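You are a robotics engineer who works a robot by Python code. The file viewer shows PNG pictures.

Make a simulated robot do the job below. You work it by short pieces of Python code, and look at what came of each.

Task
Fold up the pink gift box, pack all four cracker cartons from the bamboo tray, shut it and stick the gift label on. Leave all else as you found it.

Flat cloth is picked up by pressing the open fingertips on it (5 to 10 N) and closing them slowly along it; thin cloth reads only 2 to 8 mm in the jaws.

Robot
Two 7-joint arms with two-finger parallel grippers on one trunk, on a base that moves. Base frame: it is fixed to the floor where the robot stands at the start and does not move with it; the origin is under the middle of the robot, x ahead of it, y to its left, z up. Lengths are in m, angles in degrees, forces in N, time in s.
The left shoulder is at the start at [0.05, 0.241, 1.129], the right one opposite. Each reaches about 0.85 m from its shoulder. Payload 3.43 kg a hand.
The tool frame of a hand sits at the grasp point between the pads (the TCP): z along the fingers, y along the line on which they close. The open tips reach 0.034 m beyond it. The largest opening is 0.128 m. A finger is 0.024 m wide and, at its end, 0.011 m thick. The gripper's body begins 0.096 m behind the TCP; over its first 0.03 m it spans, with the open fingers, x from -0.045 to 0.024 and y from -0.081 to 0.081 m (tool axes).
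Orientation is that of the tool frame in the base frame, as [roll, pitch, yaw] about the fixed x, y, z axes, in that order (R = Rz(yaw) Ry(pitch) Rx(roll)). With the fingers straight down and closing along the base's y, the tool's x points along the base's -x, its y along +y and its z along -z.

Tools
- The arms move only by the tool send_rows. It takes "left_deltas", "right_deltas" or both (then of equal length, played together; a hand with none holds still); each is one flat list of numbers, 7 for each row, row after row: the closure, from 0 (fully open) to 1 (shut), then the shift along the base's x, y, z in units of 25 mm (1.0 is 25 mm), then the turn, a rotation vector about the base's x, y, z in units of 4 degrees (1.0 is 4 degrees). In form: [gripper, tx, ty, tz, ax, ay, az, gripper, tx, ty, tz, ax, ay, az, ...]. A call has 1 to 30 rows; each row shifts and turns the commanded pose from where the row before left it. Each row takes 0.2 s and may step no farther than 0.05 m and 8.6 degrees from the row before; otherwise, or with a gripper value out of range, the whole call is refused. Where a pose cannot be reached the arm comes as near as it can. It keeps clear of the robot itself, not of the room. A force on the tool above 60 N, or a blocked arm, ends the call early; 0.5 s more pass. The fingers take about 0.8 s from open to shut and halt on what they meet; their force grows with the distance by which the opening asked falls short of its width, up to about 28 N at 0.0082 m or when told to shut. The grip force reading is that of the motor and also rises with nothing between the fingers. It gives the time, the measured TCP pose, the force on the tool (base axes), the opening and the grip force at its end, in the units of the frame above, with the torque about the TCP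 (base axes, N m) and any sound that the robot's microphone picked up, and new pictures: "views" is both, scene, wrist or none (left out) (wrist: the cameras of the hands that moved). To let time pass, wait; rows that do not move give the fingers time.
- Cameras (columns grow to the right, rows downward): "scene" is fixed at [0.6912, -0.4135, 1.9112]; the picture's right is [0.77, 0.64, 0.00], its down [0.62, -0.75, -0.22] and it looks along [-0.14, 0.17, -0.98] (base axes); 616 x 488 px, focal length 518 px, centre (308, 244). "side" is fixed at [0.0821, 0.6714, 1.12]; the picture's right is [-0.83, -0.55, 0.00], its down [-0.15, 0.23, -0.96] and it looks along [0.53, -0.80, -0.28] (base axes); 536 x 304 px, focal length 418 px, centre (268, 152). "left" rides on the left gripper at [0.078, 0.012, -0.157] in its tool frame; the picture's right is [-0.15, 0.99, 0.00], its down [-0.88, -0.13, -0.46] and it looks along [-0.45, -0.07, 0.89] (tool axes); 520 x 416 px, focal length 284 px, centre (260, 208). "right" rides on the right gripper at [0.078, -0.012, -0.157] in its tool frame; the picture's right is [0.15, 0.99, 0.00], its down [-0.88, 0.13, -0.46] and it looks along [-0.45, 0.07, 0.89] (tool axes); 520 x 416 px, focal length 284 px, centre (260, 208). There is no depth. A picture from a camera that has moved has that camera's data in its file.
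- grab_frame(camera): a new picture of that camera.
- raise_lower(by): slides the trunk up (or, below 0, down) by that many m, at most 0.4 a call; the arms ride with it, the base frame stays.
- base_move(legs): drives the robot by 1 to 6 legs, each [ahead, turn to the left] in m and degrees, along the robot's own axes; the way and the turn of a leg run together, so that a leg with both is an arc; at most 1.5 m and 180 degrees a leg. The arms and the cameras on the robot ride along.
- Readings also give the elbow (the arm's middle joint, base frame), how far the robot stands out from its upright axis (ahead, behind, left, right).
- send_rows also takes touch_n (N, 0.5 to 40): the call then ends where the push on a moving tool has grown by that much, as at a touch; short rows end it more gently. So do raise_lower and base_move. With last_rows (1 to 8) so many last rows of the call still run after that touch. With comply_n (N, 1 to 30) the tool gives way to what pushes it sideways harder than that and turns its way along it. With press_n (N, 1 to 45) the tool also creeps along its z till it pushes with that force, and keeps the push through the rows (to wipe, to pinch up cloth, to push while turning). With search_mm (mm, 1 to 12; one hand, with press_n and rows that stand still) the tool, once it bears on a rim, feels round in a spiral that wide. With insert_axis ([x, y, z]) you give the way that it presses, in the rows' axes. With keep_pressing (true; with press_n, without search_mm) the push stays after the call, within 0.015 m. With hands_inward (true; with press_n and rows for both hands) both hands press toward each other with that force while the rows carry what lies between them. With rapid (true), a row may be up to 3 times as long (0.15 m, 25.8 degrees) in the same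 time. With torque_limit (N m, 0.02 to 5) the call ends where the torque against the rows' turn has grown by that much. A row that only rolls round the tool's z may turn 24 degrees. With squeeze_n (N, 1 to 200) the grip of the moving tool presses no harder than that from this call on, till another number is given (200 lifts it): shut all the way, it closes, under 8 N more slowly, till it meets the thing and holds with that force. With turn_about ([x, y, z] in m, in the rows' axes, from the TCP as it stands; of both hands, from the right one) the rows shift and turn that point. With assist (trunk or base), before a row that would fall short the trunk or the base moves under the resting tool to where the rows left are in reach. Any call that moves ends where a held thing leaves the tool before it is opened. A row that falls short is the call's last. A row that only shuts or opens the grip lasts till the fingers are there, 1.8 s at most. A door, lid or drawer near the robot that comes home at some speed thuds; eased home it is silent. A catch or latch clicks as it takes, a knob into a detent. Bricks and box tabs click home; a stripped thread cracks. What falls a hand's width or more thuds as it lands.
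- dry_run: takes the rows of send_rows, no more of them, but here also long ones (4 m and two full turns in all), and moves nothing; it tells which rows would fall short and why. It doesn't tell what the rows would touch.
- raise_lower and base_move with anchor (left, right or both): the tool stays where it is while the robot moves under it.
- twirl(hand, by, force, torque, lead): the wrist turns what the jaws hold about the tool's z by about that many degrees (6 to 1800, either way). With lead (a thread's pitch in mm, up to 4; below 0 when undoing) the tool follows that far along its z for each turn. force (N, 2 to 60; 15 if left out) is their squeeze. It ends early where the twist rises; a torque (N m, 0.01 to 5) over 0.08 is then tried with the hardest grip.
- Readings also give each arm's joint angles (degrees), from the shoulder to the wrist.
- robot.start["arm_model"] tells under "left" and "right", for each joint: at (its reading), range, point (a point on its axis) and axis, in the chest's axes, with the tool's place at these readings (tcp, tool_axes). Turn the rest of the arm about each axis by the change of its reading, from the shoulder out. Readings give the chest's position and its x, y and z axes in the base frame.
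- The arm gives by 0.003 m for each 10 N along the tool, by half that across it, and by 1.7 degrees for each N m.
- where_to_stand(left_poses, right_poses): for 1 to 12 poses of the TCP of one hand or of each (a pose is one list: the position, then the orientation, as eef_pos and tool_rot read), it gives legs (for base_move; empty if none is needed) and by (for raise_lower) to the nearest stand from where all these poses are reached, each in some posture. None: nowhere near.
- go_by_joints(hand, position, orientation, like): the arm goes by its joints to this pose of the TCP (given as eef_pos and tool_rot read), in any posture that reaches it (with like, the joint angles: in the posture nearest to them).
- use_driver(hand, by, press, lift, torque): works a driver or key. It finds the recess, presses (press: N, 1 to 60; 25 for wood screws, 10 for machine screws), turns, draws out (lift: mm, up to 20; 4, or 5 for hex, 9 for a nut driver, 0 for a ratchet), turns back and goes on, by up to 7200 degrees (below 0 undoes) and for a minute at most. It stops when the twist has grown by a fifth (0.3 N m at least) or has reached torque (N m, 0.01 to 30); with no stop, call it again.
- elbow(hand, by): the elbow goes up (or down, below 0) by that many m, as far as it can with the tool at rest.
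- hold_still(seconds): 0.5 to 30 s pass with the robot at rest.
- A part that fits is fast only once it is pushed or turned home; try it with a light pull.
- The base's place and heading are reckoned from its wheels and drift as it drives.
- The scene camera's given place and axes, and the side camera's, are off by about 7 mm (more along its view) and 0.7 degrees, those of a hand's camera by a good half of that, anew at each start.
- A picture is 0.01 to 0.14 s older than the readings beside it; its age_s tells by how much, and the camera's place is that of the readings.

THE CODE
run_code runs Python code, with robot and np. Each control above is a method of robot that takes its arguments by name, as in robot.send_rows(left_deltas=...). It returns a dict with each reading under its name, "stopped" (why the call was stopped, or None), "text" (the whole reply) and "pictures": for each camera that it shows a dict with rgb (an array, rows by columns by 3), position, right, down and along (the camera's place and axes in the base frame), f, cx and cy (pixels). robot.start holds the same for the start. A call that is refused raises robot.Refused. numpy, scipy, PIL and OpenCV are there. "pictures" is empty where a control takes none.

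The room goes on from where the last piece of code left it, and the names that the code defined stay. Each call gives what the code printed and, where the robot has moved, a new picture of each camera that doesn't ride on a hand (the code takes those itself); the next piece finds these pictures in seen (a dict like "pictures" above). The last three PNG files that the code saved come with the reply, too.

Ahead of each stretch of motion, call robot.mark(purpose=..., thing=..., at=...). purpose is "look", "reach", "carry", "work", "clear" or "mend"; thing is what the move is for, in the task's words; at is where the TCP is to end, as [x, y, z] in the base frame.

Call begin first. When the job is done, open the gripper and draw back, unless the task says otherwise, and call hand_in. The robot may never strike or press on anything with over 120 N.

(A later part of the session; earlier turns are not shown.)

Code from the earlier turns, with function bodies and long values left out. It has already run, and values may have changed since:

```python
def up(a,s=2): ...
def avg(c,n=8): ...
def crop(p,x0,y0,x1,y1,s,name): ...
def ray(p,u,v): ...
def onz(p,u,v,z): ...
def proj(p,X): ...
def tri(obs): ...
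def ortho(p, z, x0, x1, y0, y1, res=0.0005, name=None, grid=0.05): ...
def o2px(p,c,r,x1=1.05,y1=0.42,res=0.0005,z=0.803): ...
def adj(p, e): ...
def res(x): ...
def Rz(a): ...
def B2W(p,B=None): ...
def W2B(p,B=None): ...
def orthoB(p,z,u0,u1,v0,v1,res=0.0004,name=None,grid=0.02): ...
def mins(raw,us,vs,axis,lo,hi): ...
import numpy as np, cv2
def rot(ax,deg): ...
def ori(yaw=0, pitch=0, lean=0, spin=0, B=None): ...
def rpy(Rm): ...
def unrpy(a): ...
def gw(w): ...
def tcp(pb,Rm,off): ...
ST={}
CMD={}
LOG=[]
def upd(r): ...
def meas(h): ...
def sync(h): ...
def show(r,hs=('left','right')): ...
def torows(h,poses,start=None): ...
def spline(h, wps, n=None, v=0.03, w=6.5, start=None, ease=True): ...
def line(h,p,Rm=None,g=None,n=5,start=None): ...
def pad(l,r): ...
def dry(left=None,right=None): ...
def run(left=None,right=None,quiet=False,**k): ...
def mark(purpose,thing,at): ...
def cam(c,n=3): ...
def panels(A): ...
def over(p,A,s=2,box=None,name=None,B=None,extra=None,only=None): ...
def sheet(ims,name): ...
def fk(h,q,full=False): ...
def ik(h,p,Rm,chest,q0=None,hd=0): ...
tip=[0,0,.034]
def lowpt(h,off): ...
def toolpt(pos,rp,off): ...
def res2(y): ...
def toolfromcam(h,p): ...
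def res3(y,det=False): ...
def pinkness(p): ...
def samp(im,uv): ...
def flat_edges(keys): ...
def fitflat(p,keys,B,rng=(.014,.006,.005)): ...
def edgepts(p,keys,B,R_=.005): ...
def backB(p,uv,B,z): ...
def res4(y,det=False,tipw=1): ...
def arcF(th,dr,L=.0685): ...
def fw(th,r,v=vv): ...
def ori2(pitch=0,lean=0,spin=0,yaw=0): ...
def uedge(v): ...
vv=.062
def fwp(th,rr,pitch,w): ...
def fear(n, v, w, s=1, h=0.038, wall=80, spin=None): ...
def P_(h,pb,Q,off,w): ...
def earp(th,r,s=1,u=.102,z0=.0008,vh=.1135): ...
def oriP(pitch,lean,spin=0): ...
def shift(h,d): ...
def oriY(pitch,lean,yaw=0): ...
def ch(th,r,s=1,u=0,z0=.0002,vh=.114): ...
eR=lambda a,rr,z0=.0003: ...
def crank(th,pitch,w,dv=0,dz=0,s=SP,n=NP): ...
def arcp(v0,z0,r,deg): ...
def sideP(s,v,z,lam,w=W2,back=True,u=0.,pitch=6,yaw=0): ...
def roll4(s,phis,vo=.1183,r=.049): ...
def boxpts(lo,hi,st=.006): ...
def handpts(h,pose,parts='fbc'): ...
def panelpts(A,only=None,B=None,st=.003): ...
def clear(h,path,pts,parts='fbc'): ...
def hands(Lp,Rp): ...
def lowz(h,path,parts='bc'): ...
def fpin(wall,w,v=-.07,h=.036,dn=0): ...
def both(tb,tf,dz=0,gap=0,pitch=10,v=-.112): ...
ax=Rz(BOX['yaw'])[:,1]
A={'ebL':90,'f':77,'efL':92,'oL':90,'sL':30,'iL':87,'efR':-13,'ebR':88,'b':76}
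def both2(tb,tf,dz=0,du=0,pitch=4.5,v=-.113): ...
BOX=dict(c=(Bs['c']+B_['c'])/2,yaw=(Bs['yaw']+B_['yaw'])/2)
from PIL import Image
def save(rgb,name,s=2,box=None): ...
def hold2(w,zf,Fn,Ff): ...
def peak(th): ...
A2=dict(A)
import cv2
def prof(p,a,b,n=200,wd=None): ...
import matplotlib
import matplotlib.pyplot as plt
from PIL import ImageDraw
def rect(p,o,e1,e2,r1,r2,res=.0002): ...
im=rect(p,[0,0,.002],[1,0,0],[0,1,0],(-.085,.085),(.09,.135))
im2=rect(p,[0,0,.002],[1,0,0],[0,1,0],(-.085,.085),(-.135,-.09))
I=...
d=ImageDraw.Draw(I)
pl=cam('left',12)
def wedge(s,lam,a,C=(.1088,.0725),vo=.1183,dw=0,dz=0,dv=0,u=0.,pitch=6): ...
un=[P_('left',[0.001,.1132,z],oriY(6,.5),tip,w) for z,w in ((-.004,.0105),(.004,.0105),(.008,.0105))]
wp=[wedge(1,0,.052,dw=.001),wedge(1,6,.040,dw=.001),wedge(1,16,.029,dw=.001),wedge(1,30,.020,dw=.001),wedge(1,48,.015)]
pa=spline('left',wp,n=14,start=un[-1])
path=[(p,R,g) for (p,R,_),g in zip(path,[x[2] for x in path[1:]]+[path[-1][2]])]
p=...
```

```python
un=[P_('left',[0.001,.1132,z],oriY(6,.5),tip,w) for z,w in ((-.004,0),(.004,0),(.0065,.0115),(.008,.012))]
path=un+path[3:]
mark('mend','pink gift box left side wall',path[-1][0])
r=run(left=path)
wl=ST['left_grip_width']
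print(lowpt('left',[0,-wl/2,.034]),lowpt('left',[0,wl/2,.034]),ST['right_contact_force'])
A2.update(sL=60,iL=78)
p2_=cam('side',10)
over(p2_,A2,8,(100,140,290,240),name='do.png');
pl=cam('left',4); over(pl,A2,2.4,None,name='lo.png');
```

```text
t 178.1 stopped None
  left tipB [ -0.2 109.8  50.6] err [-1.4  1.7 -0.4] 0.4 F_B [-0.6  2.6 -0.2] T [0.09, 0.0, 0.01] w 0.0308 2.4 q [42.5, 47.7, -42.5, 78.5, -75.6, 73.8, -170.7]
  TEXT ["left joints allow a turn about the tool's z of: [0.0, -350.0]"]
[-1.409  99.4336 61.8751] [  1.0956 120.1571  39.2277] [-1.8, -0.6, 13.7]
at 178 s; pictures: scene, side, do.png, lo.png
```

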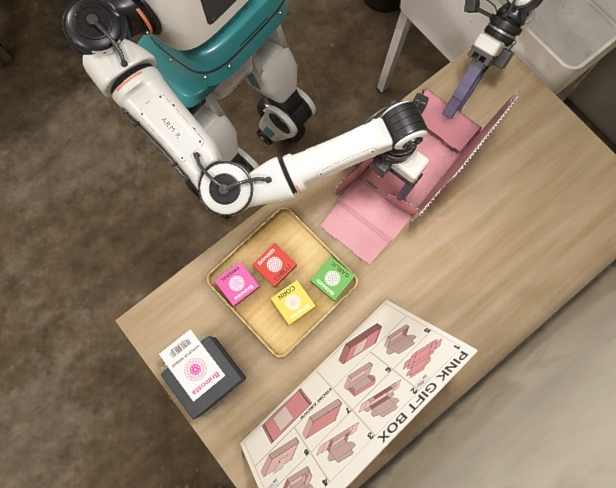

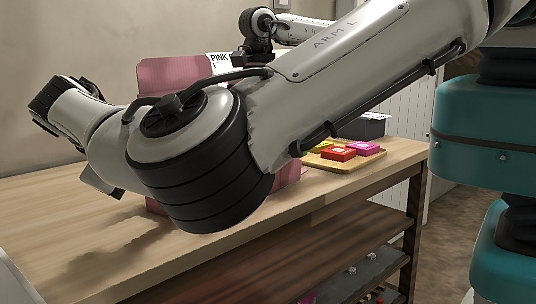

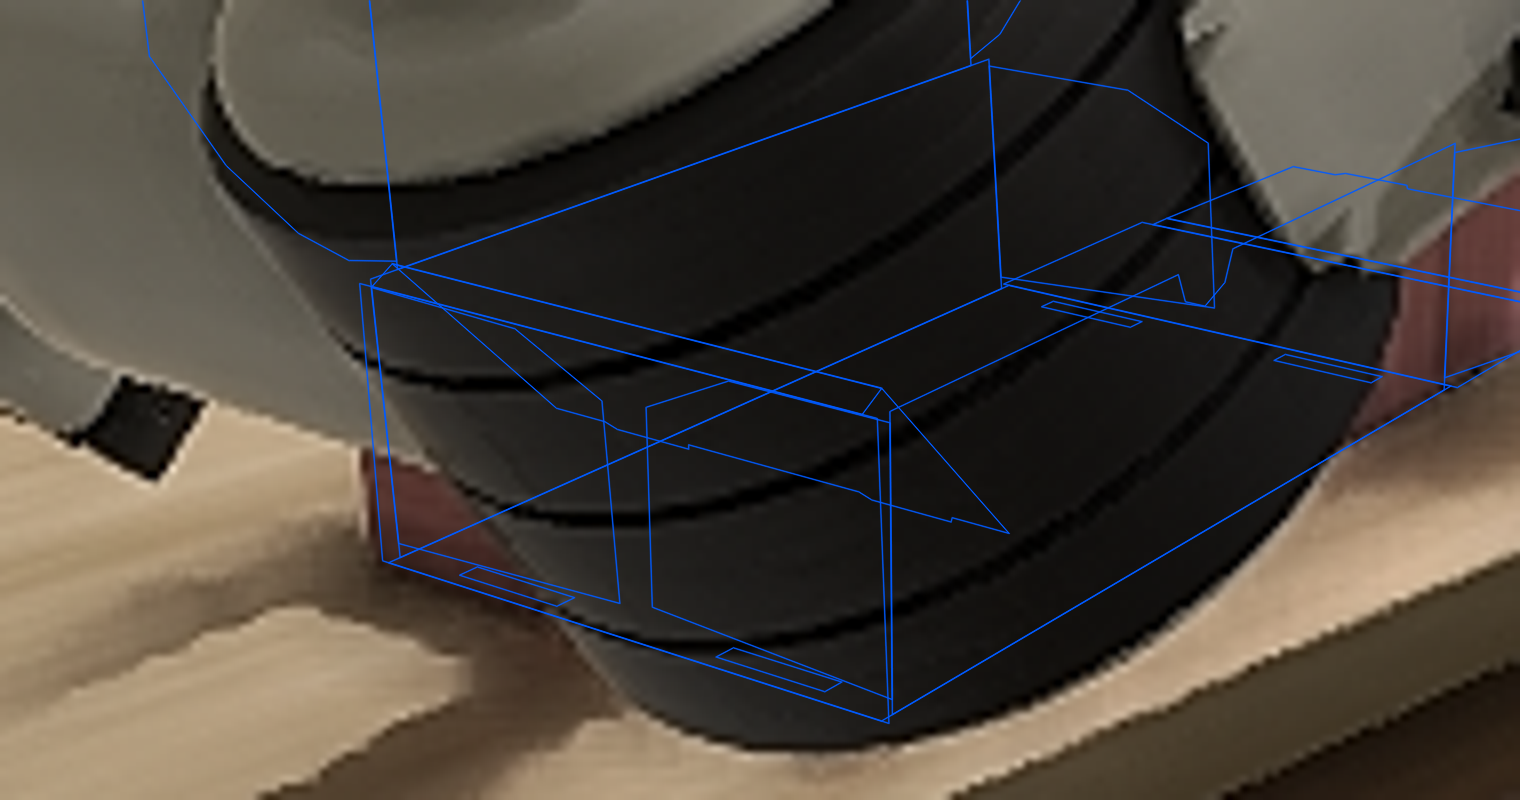

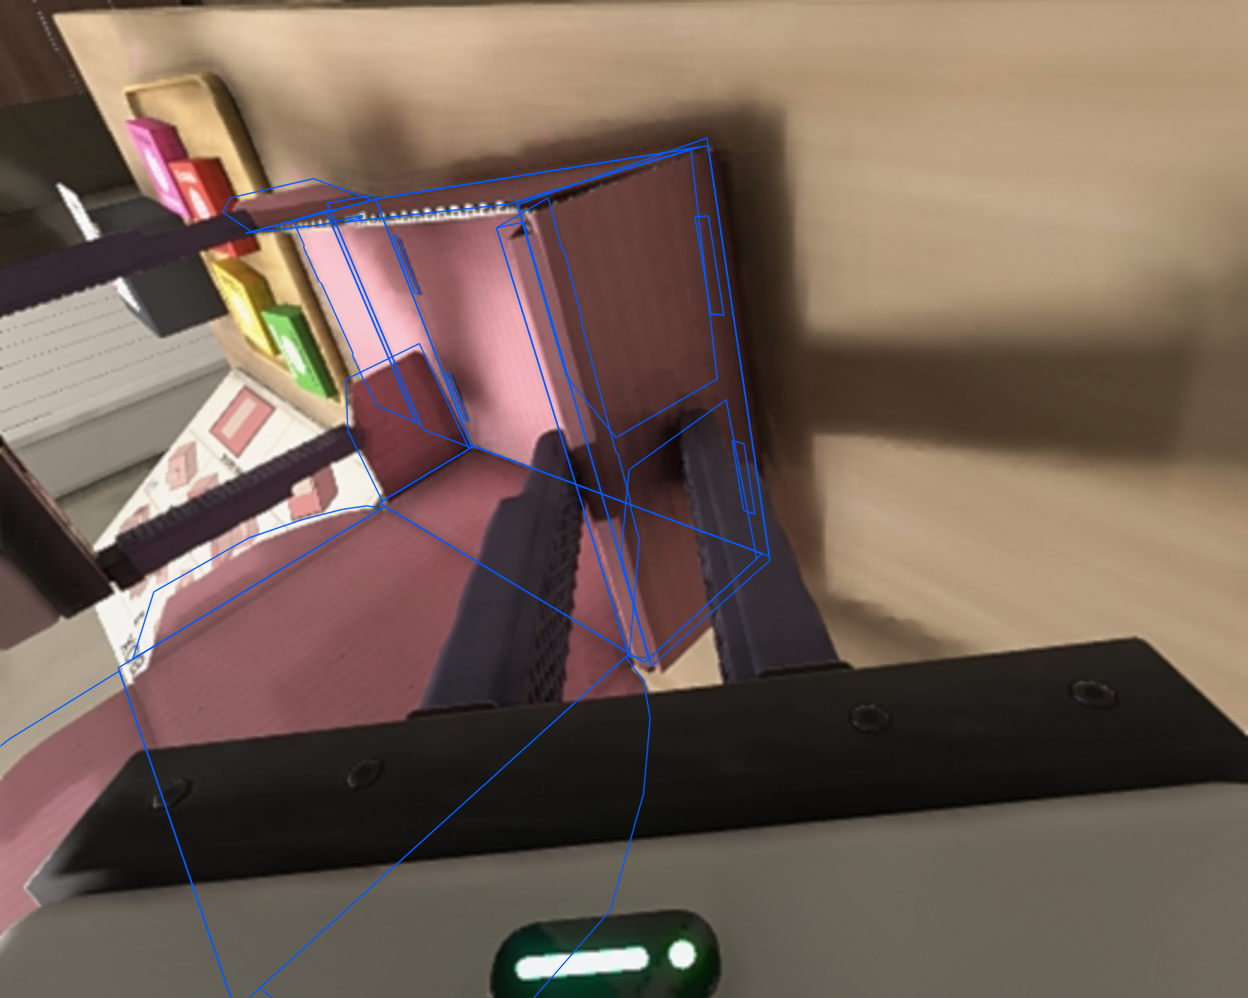

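```python
path=[wedge(1,48-2*k,.015,dz=-.023*k,dv=-.002*k,dw=-.004*min(1,k+.25)) for k in np.linspace(1/8,1,8)]
path+=[path[-1]]
d=dry(path,None)
if 'short' not in d['text']:
    mark('work','pink gift box left side wall',path[-1][0])
    r=run(left=path)
    wl=ST['left_grip_width']
    print(lowpt('left',[0,-wl/2,.034]),lowpt('left',[0,wl/2,.034]),ST['right_contact_force'])
    A2.update(sL=90,iL=50)
    pl=cam('left',6); over(pl,A2,8,(190,50,330,200),name='lo.png'); save(pl['rgb'],'l.png',8,(190,50,330,200))
```

```text
DRY every row is in reach
t 180.5 stopped None
  left tipB [  2.1 109.2  46.2] err [ 0.5  3.1 17.4] 0.8 F_B [-5.8  4.1 28.6] T [0.07, 0.31, 0.01] w 0.0319 17.9 q [42.6, 47.4, -43.3, 78.8, -77.2, 72.9, -169.9]
  TEXT ["left joints allow a turn about the tool's z of: [0.0, -350.0]"]
[ 0.8153 98.1286 57.6206] [  3.3207 120.1847  34.7108] [0.0, 1.8, 9.7]
at 181 s; pictures: scene, side, lo.png, l.png
```

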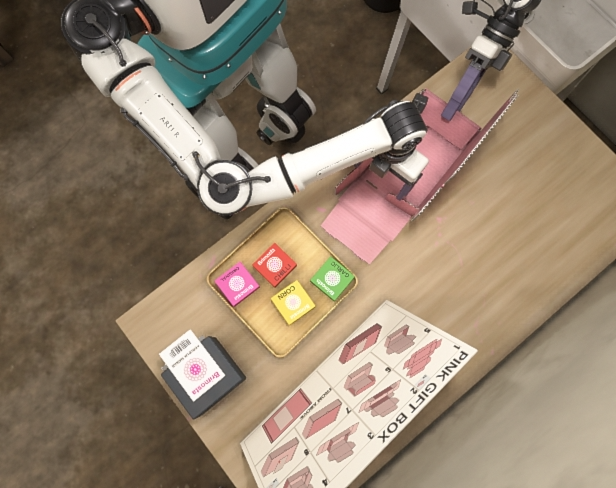

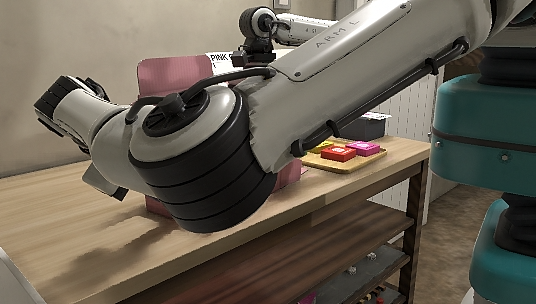

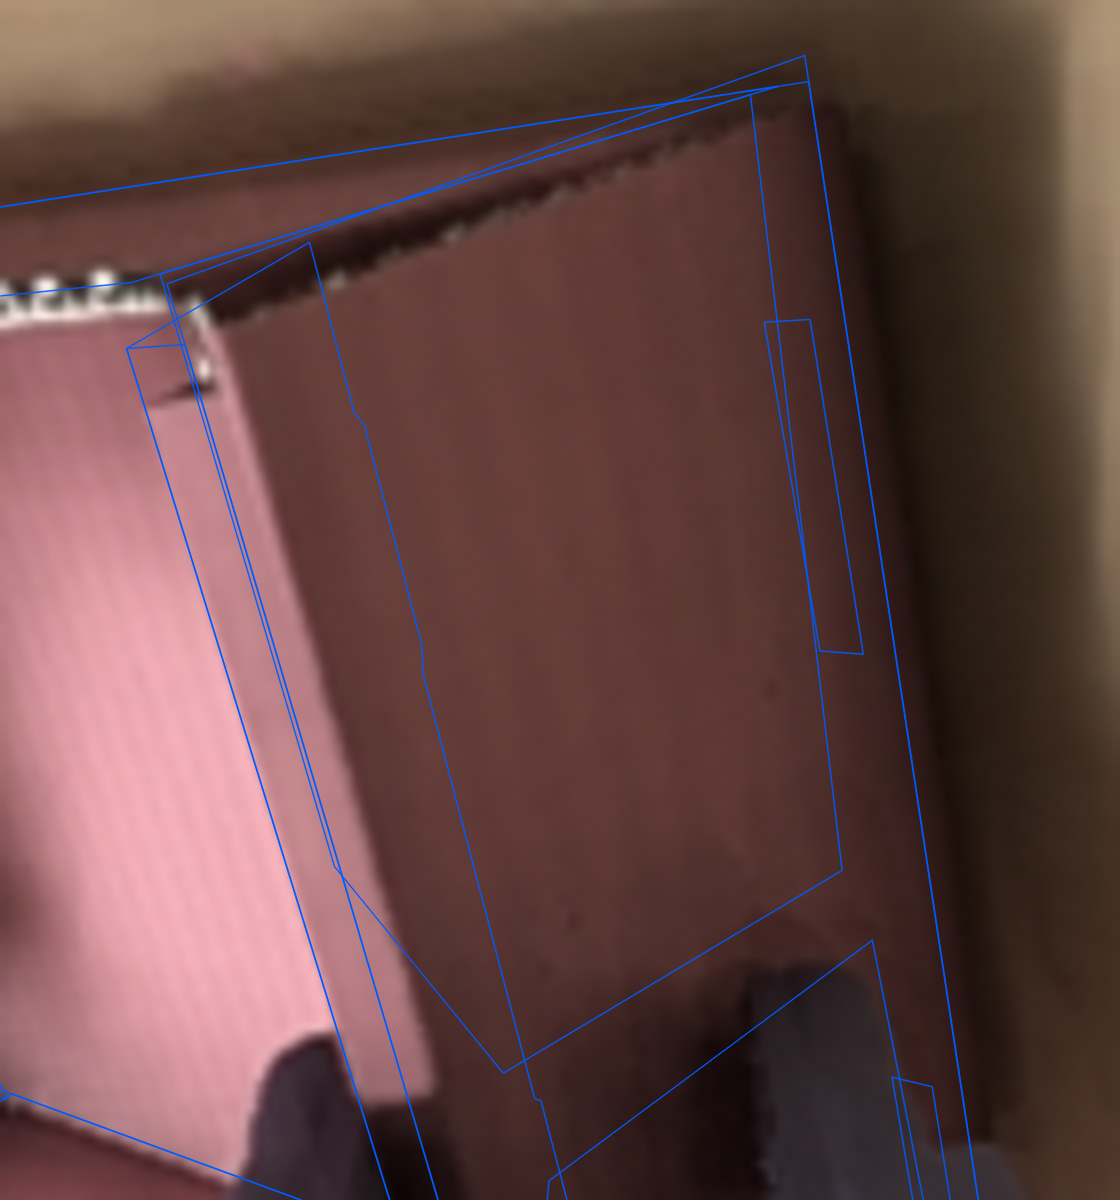

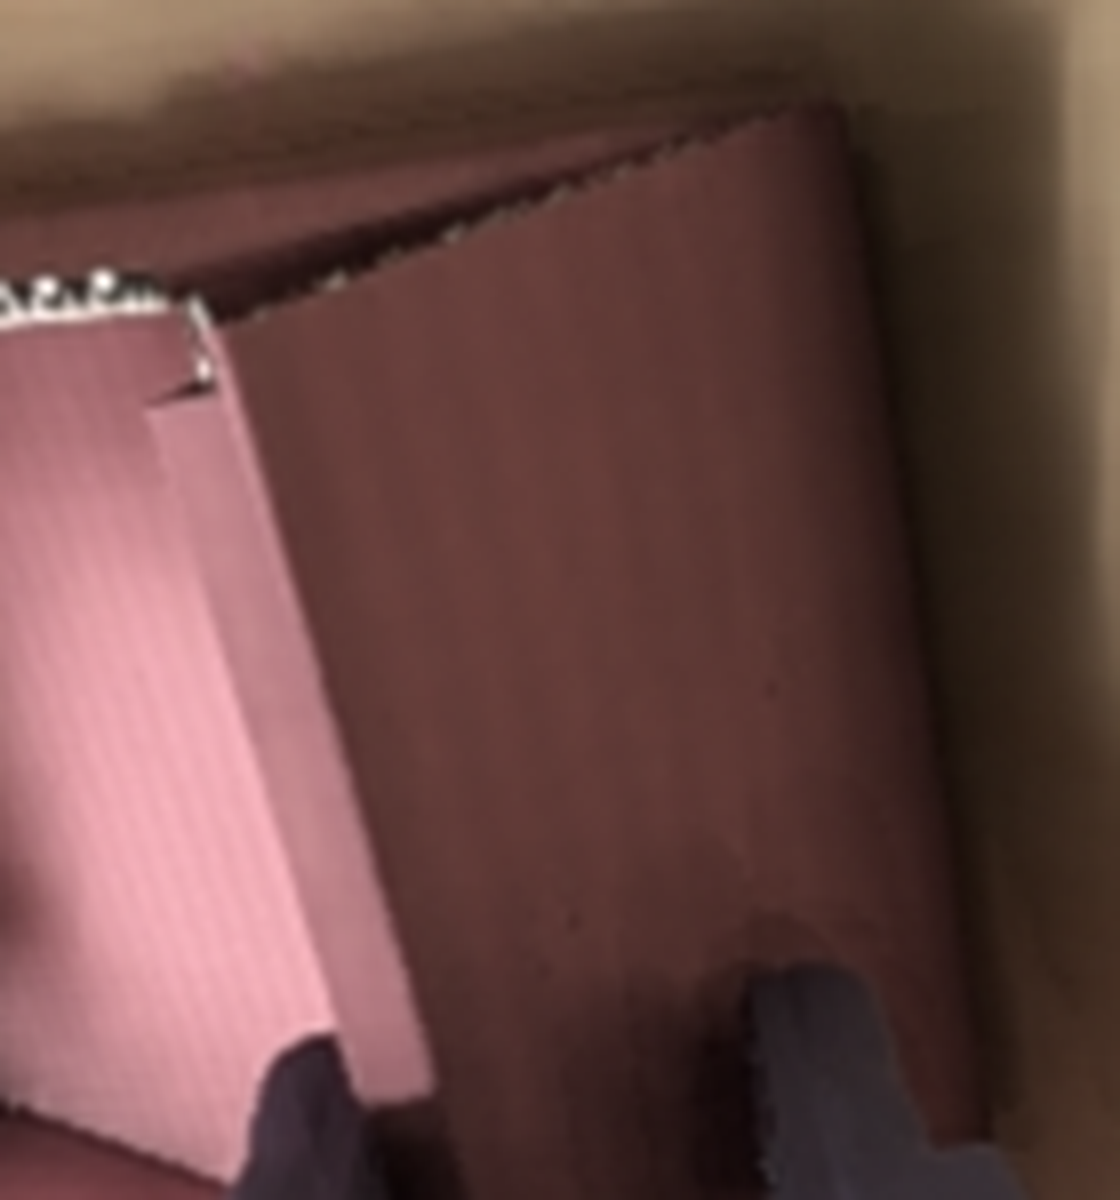

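```python
BOX['c']=B2W(np.array([.0015,.0018,0]))
Cc=(.1080,.0705)
wp=[wedge(1,42,.018,Cc,.1172,dw=-.0035,dz=-.012),wedge(1,30,.024,Cc,.1172,dw=-.003,dz=-.009),wedge(1,18,.033,Cc,.1172,dw=-.003,dz=-.009),wedge(1,8,.043,Cc,.1172,dw=-.0035,dz=-.009),wedge(1,2,.050,Cc,.1172,dw=-.004,dz=-.009)]
path=spline('left',wp,n=15)
top=np.array([0,.1172,.069-.009]); 
for l,dz in ((0,.0),(1,.001),(2,.002),(2.5,.003),(2.5,.003)):
    pv=[0,.0046,.034-.050]
    path.append((tcp(top-np.array([0,0,dz]),oriY(6,l),pv),oriY(6,l),gw(.0045)))
for p in path:
    w=(1-p[2])*.128
    print(np.round(W2B(p[0]+p[1]@np.array([0,-w/2,.034]))*1000,1),np.round(W2B(p[0]+p[1]@np.array([0,w/2,.034]))*1000,1),round(w,4))
d=dry(path,None)
if 'short' not in d['text']:
    mark('work','pink gift box left side wall',path[-1][0])
    r=run(left=path)
    print([l for l in r['text'].split('\n') if 'ound' in l or 'lick' in l])
    A2.update(sL=90,iL=90)
    p2_=cam('side',10); over(p2_,A2,8,(130,140,290,240),name='do.png');
    pl=cam('left',6); save(pl['rgb'],'l.png',5,(150,40,350,300));
```

```text
[-0.3 96.6 42.2] [  1.5 114.8  24.9] 0.0251
[ 0.2 97.5 43.9] [  1.9 116.2  27.6] 0.0249
[ 0.2 97.9 43.3] [  1.8 116.7  28.4] 0.024
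[ 0.2 97.7 42.4] [  1.6 116.5  29.1] 0.0231
[ 0.1 97.3 41.1] [  1.3 116.1  29.3] 0.0222
[ 0.1 97.4 39.4] [  1.2 115.9  29.2] 0.0212
[ 0.1 97.8 36.9] [  1.  115.8  28.2] 0.02
[ 0.1 98.3 33.8] [  0.8 115.7  26.6] 0.0189
[ 0.1 99.  30.5] [  0.7 115.7  24.8] 0.0177
[  0.  100.1  27.3] [  0.5 115.6  23. ] 0.0161
[  0.  101.5  23.9] [  0.4 115.5  20.8] 0.0144
[  0.  102.9  20.4] [  0.2 115.4  18.3] 0.0127
[  0.  104.6  17.2] [  0.2 115.4  16. ] 0.0108
[  0.  106.5  14.2] [  0.1 115.2  13.5] 0.0088
[  0.  108.3  11.5] [  0.  115.2  11.2] 0.007
[  5.2 110.4  10.3] [  5.2 114.8  10.3] 0.0045
[  5.2 111.2   9.2] [  5.2 115.7   9.2] 0.0045
[  5.2 112.1   8.1] [  5.2 116.6   8.2] 0.0045
[  5.3 112.5   7. ] [  5.2 117.    7.2] 0.0045
[  5.3 112.5   7. ] [  5.2 117.    7.2] 0.0045
DRY every row is in reach
t 184.6 stopped None
  left tipB [  3.6 113.9  19. ] err [-1.9 -0.1 11.9] 1.5 F_B [-9.3  0.9 19.9] T [-0.67, 0.05, -0.08] w 0.0094 16.4 q [61.7, 34.6, -67.1, 89.4, -118.5, 92.0, -130.9]
  TEXT ["left joints allow a turn about the tool's z of: [40.0, -330.0]"]
[]
at 185 s; pictures: scene, side, do.png, l.png
```

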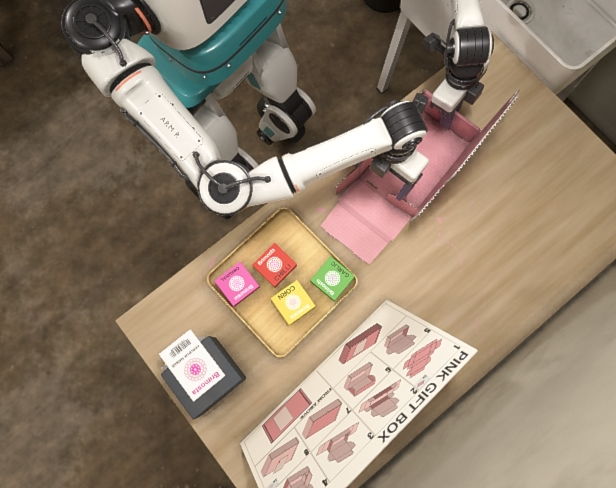

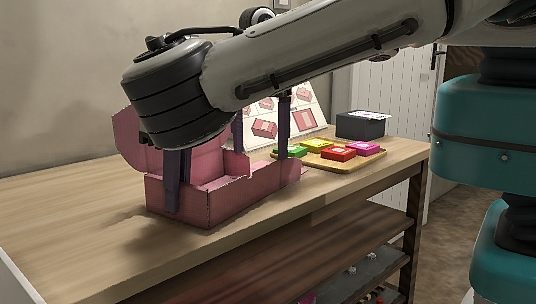

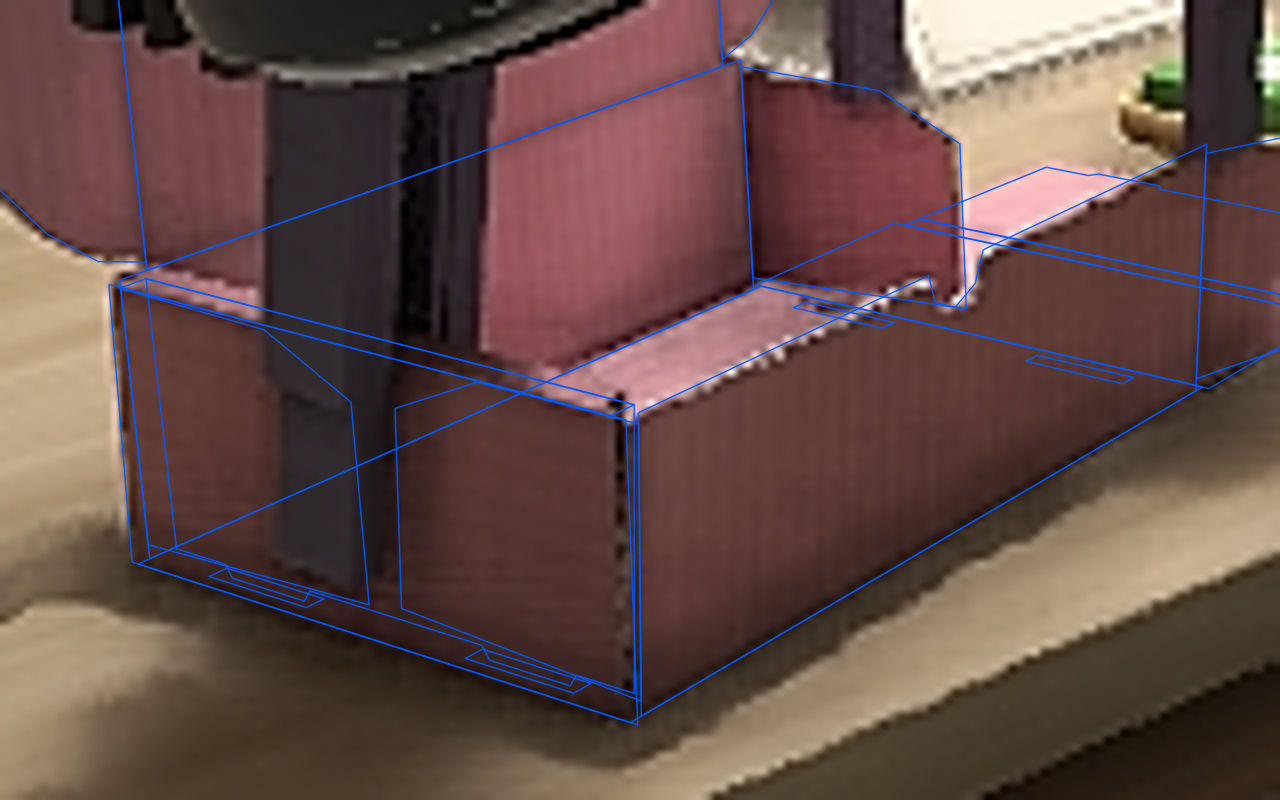

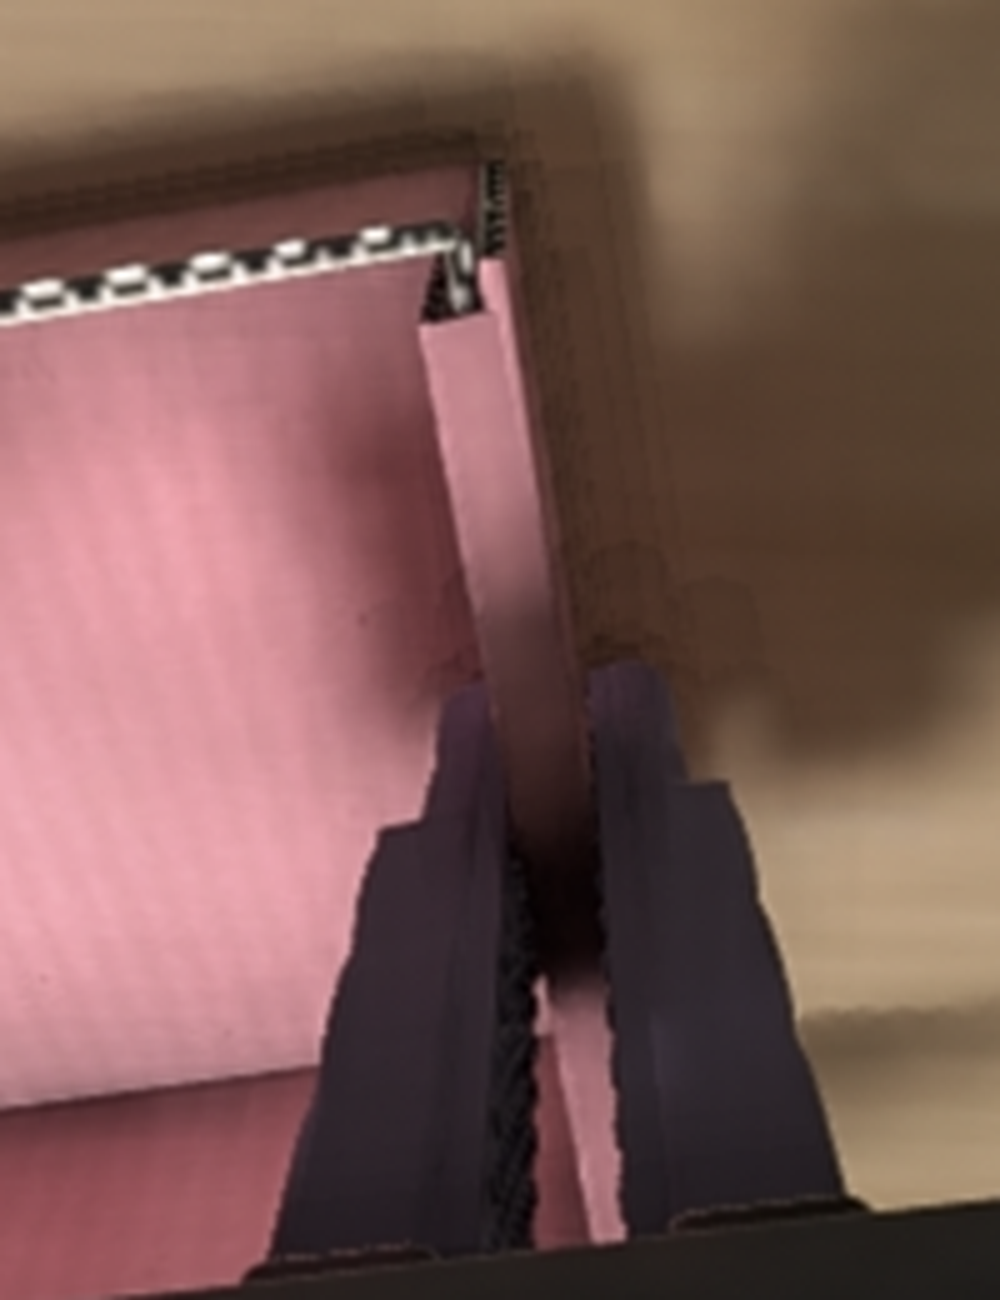

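```python
p=cam('scene',24)
im=rect(p,[0,0,.002],[1,0,0],[0,1,0],(-.085,.085),(.09,.135))
im2=rect(p,[0,0,.002],[1,0,0],[0,1,0],(-.085,.085),(-.135,-.09))
I=Image.fromarray(np.vstack([np.clip(im[::-1]*1.6,0,255),np.clip(im2[::-1]*1.2,0,255)]).astype(np.uint8)).resize((1360,720),Image.LANCZOS)
d=ImageDraw.Draw(I)
for y in ((135-108.8)*8,360+(108.8-90)*8): d.line([(0,y),(100,y)],fill='blue'); d.line([(640,y),(720,y)],fill='blue'); d.line([(1260,y),(1360,y)],fill='blue')
I.save('s.png')
for u0,u1 in ((30,50),(56,64),(-50,-30),(16,24)):
    print((u0,u1),im[40:160:5,int((u0+85)*5):int((u1+85)*5)].mean((1,2)).round().astype(int),'v from 98 by 1')
print(im2[75:195:5,175:275].mean((1,2)).round().astype(int),'v from -120')
pl=cam('left',12)
over(pl,A2,20,(228,68,278,128),name='lo.png')
pr=cam('right',6); over(pr,A2,2.4,None,name='ro.png')
print(r['text'])
```

```text
(30, 50) [125 122 120 118 117 117 117 114 101  84  72  71  76  80  83  84  85  87
  89  90  90  91  92  94] v from 98 by 1
(56, 64) [122 122 122 121 120 119 119 118 117 111  99  87  82  83  86  88  88  89
  90  91  91  91  91  92] v from 98 by 1
(-50, -30) [69 67 64 62 61 59 57 53 46 41 40 45 52 57 60 61 62 64 67 69 70 71 72 74] v from 98 by 1
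(16, 24) [124 121 118 115 111 106 101 100 100  97  87  75  67  67  70  73  76  78
  79  79  79  81  84  87] v from 98 by 1
[101  96  93  90  88  89  91  88  79  68  61  63  74  87  95  96  96  96
  97  98  99  99  99  98] v from -120
t: 184.6
left_eef_pos: [0.5856, 0.1954, 0.8543]
left_tool_rot: [178.8, 6.4, -179.5]
left_contact_force: [-9.3, 0.8, 19.9]
left_wrist_torque: [-0.67, 0.05, -0.08]
left_grip_width: 0.0094
left_finger_force: 16.4
left_joint angles: [61.7, 34.6, -67.1, 89.4, -118.5, 92.0, -130.9]
left_elbow: [0.351, 0.4029, 1.0687]
right_eef_pos: [0.5622, -0.0301, 0.9022]
right_tool_rot: [-178.9, -0.5, 90.8]
right_contact_force: [-0.2, 0.8, 10.2]
right_wrist_torque: [0.05, 0.11, -0.12]
right_grip_width: 0.102
right_finger_force: 0.2
right_joint angles: [73.7, 12.0, -74.8, 76.9, -107.0, 97.6, -28.9]
right_elbow: [0.4113, -0.2811, 1.104]
left joints allow a turn about the tool's z of: [40.0, -330.0]
trunk travel left (down, up): [-0.357, 0.044]
robot x, y, heading: [0.0637, -0.001, 0.3]
stands out: [0.568, 0.28, 0.474, 0.355]
chest position: [0.0607, -0.0015, 1.1849]
chest axes: [[1.0, 0.0025, 0.0033], [-0.0025, 1.0, 0.0002], [-0.0033, -0.0002, 1.0]]
at 185 s; pictures: s.png, lo.png, ro.png
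```

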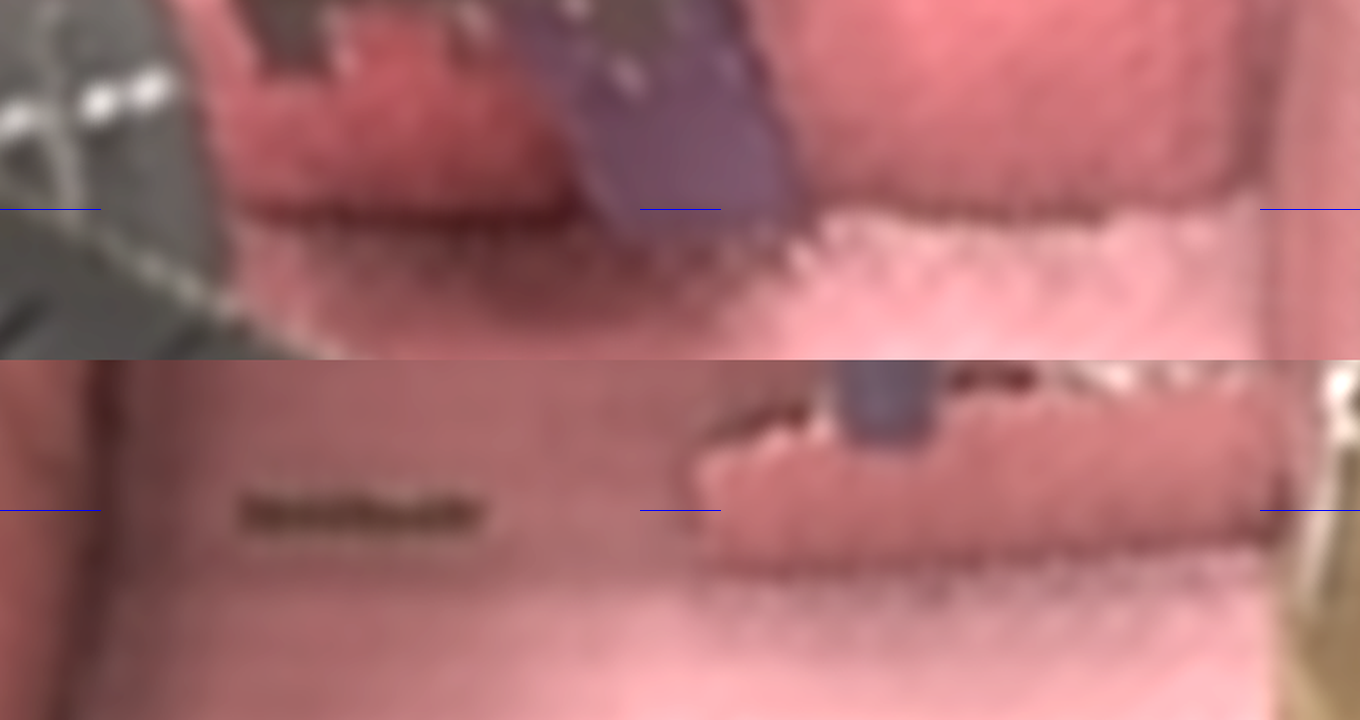

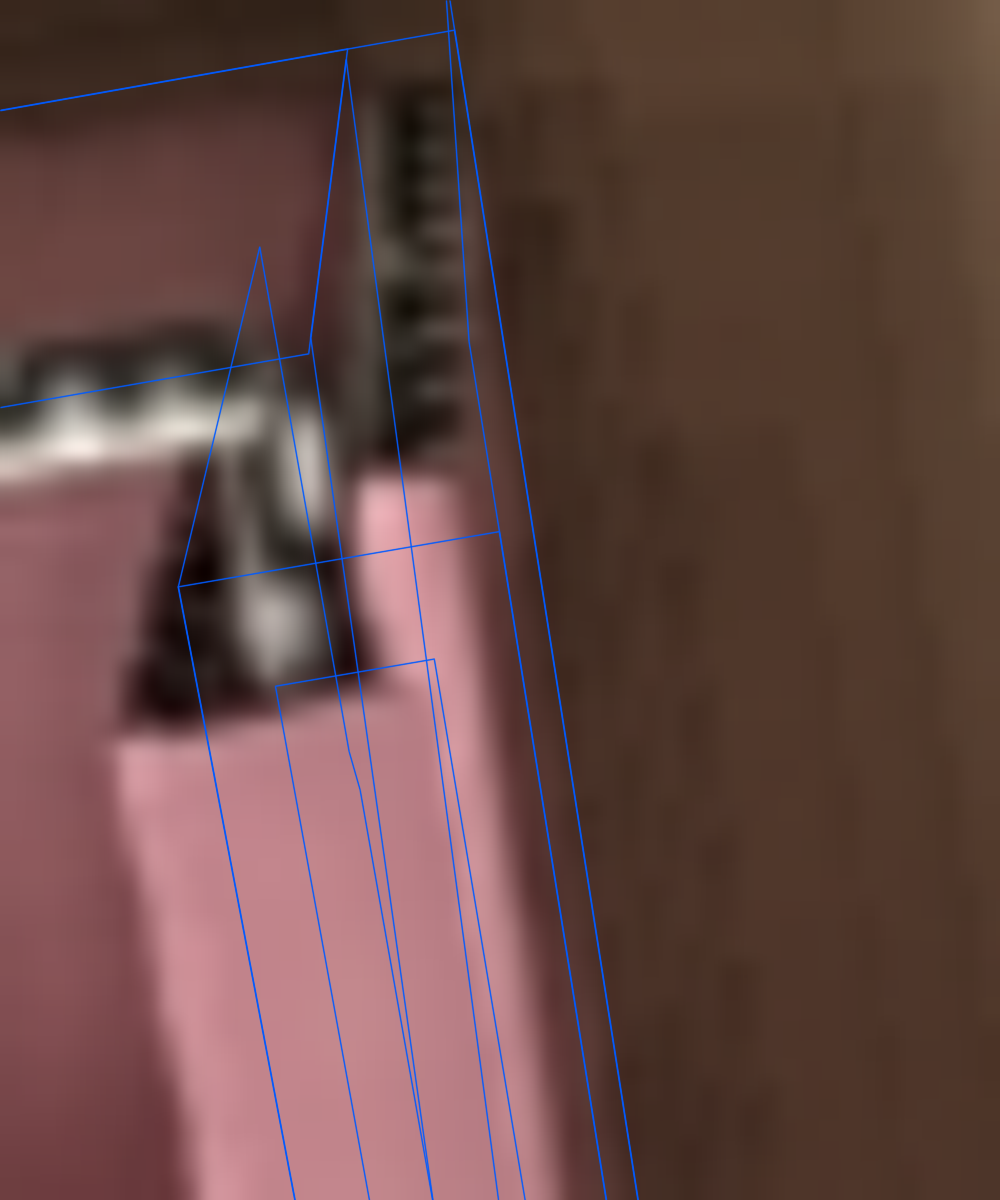

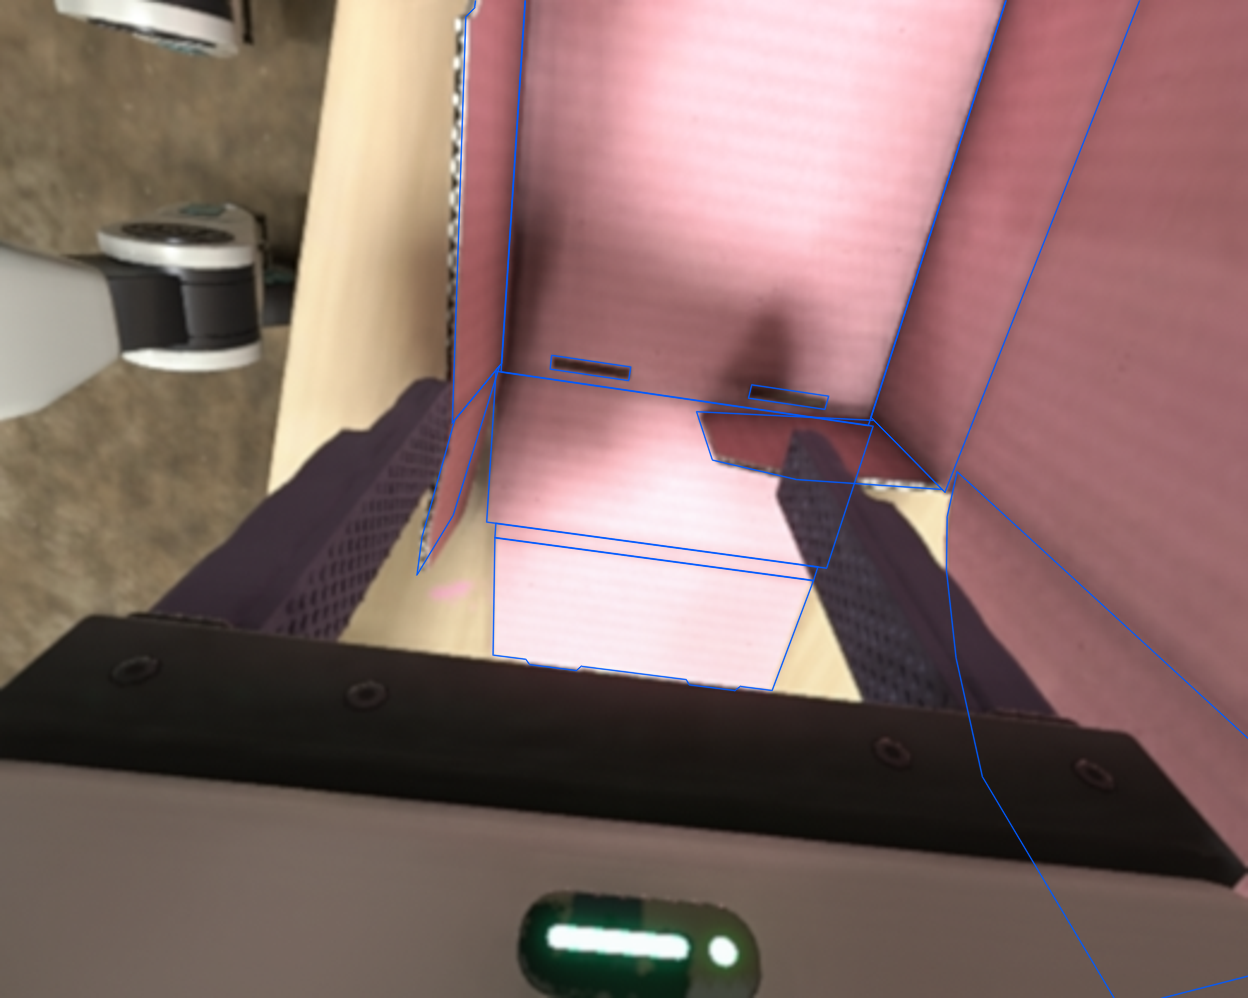

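```python
pv=[0,.0046,.034-.050]
path=[]
for l,z,u,g in ((2,.056,-.002,gw(.003)),(1.3,.054,-.0035,1),(.8,.051,-.004,1),(.5,.048,-.0045,1),(.5,.045,-.0045,1),(.5,.0425,-.0045,1),(.5,.041,-.0045,1),(.5,.041,-.0045,1)):
    path.append((tcp([u,.1168,z],oriY(6,l),pv),oriY(6,l),g))
r=run(left=path)
print([l for l in r['text'].split('\n') if 'ound' in l or 'lick' in l],ST['right_contact_force'],ST['right_wrist_torque'],ST['right_eef_pos'])
p2_=cam('side',10); over(p2_,A2,8,(130,140,290,240),name='do.png');
pl=cam('left',12)
over(pl,A2,20,(228,68,278,128),name='lo.png');
```

```text
t 186.3 stopped None
  left tipB [  5.7 112.4  12.4] err [ 4.3 -0.1 21.1] 1.2 F_B [-1.9  2.1 35.9] T [0.11, 0.0, -0.01] w 0.0088 27.7 q [60.1, 34.9, -65.9, 89.7, -119.7, 91.0, -131.4]
  TEXT ["left joints allow a turn about the tool's z of: [40.0, -330.0]", 'heard: click, click']
['heard: click, click'] [0.6, 1.5, 9.3] [0.06, 0.12, -0.13] [0.5621, -0.0303, 0.9022]
at 186 s; pictures: scene, side, do.png, lo.png
```

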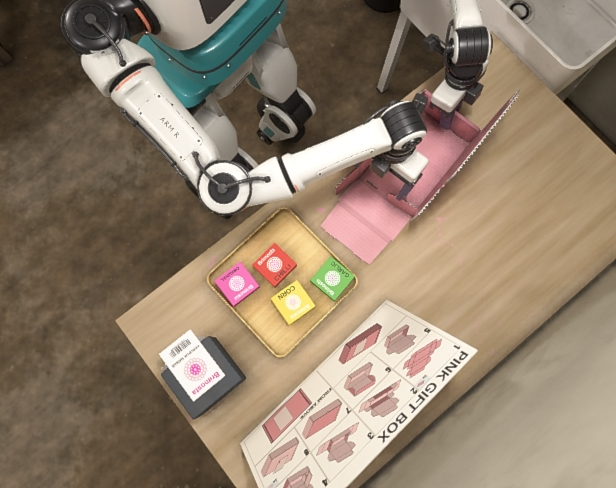

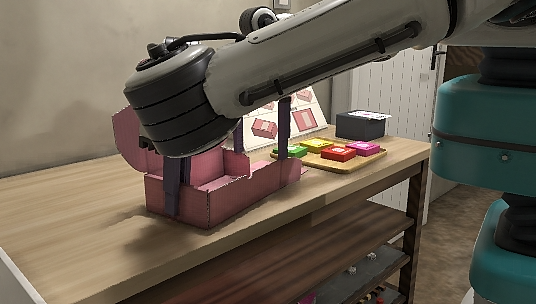

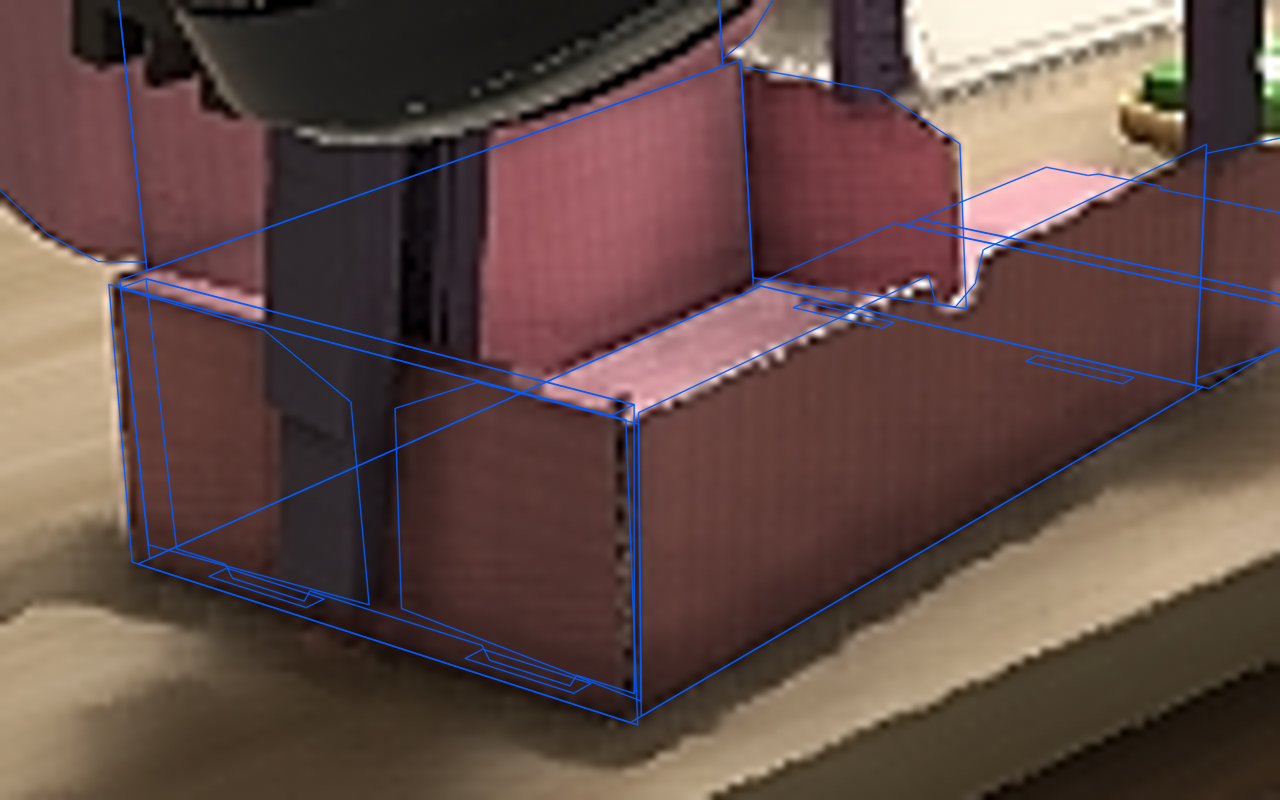

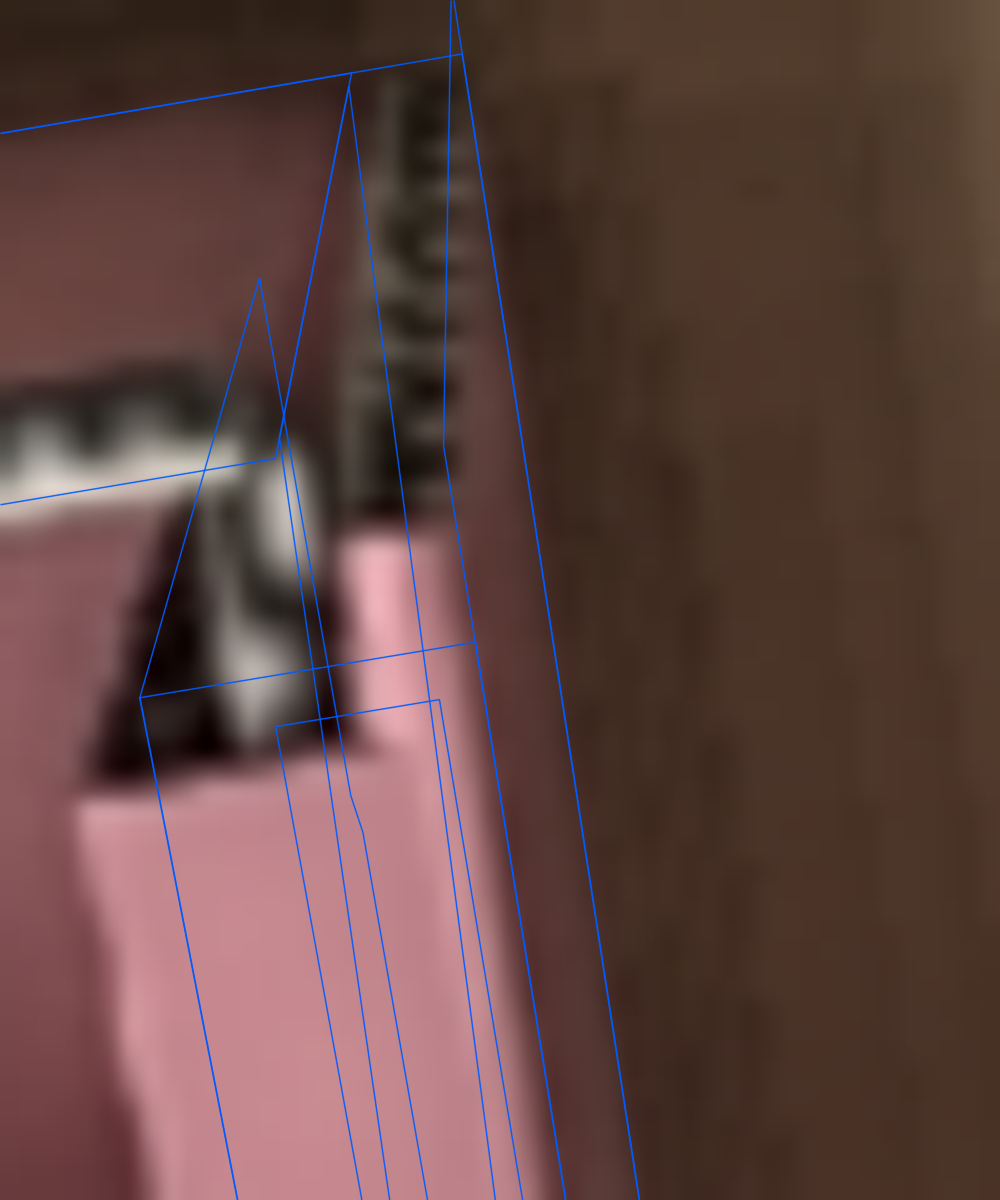

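```python
A.update(sL=90,iL=90,b=86,f=87,efL=90,ebL=90)
pr=cam('right',6)
print(fitflat(pr,['iR','oR'],BOX))
# left: ease to about 20 N
pL=[(tcp([u,.1168,z],oriY(6,.5),pv),oriY(6,.5),1.0) for u,z in ((-.0035,.045),(-.0025,.049),(-.002,.050))]
c0=CMD['right']
up=(c0[0]+np.array([0,0,.016]),c0[1],c0[2])
f=lambda n,v,w,h=.038: fear(n,v,w,s=-1,h=h,wall=87)
wp=[up,f(.030,.135,.075,.085),f(-.020,.160,.055,.083),f(-.036,.166,.05,.062),f(-.034,.166,.05,.040)]
pa=spline('right',wp,n=13)
wp2=[f(0,.166,.05),f(.022,.156,.05),f(.037,.138,.05),f(.045,.115,.05),f(.042,.093,.046),f(.030,.079,.034),f(.018,.074,.022),f(.010,.0725,.013)]
pb=spline('right',wp2,n=20,start=pa[-1])
print(clear('right',pa,panelpts(A,['f','efR','ebR','b','l','dR'])))
print(clear('right',pb,panelpts(A,['ebR','b','l','dR'])))
print([hands(pL[-1],x) for x in pb[::4]+[pb[-1]]])
for p in pa+pb:
    w=(1-p[2])*.128
    print(np.round(W2B(p[0]+p[1]@np.array([0,-w/2,.034]))*1000,1),np.round(W2B(p[0]+p[1]@np.array([0,w/2,.034]))*1000,1),round(w,4))
dry(None,(pa+pb)[:30]);
```

```text
fit n 29 med res mm 0.19 [0.589  0.0823 0.8015] 0.45
{'c': array([0.589 , 0.0823, 0.8015]), 'yaw': np.float64(0.007785506633869623)}
[2, 8, 12, 20, 31, 37, 26, 20, 19, 14, 13, 9, 7]
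[102, 96, 89, 83, 76, 67, 58, 50, 42, 35, 30, 27, 26, 27, 31, 38, 47, 56, 63, 68]
Traceback (most recent call last):
  File "code86", line 16, in <module>
    print([hands(pL[-1],x) for x in pb[::4]+[pb[-1]]])
           ~~~~~^^^^^^^^^^
ValueError: matmul: Input operand 1 does not have enough dimensions (has 0, gufunc core with signature (n?,k),(k,m?)->(n?,m?) requires 1)
at 186 s; pictures: none, as the robot has not moved
```

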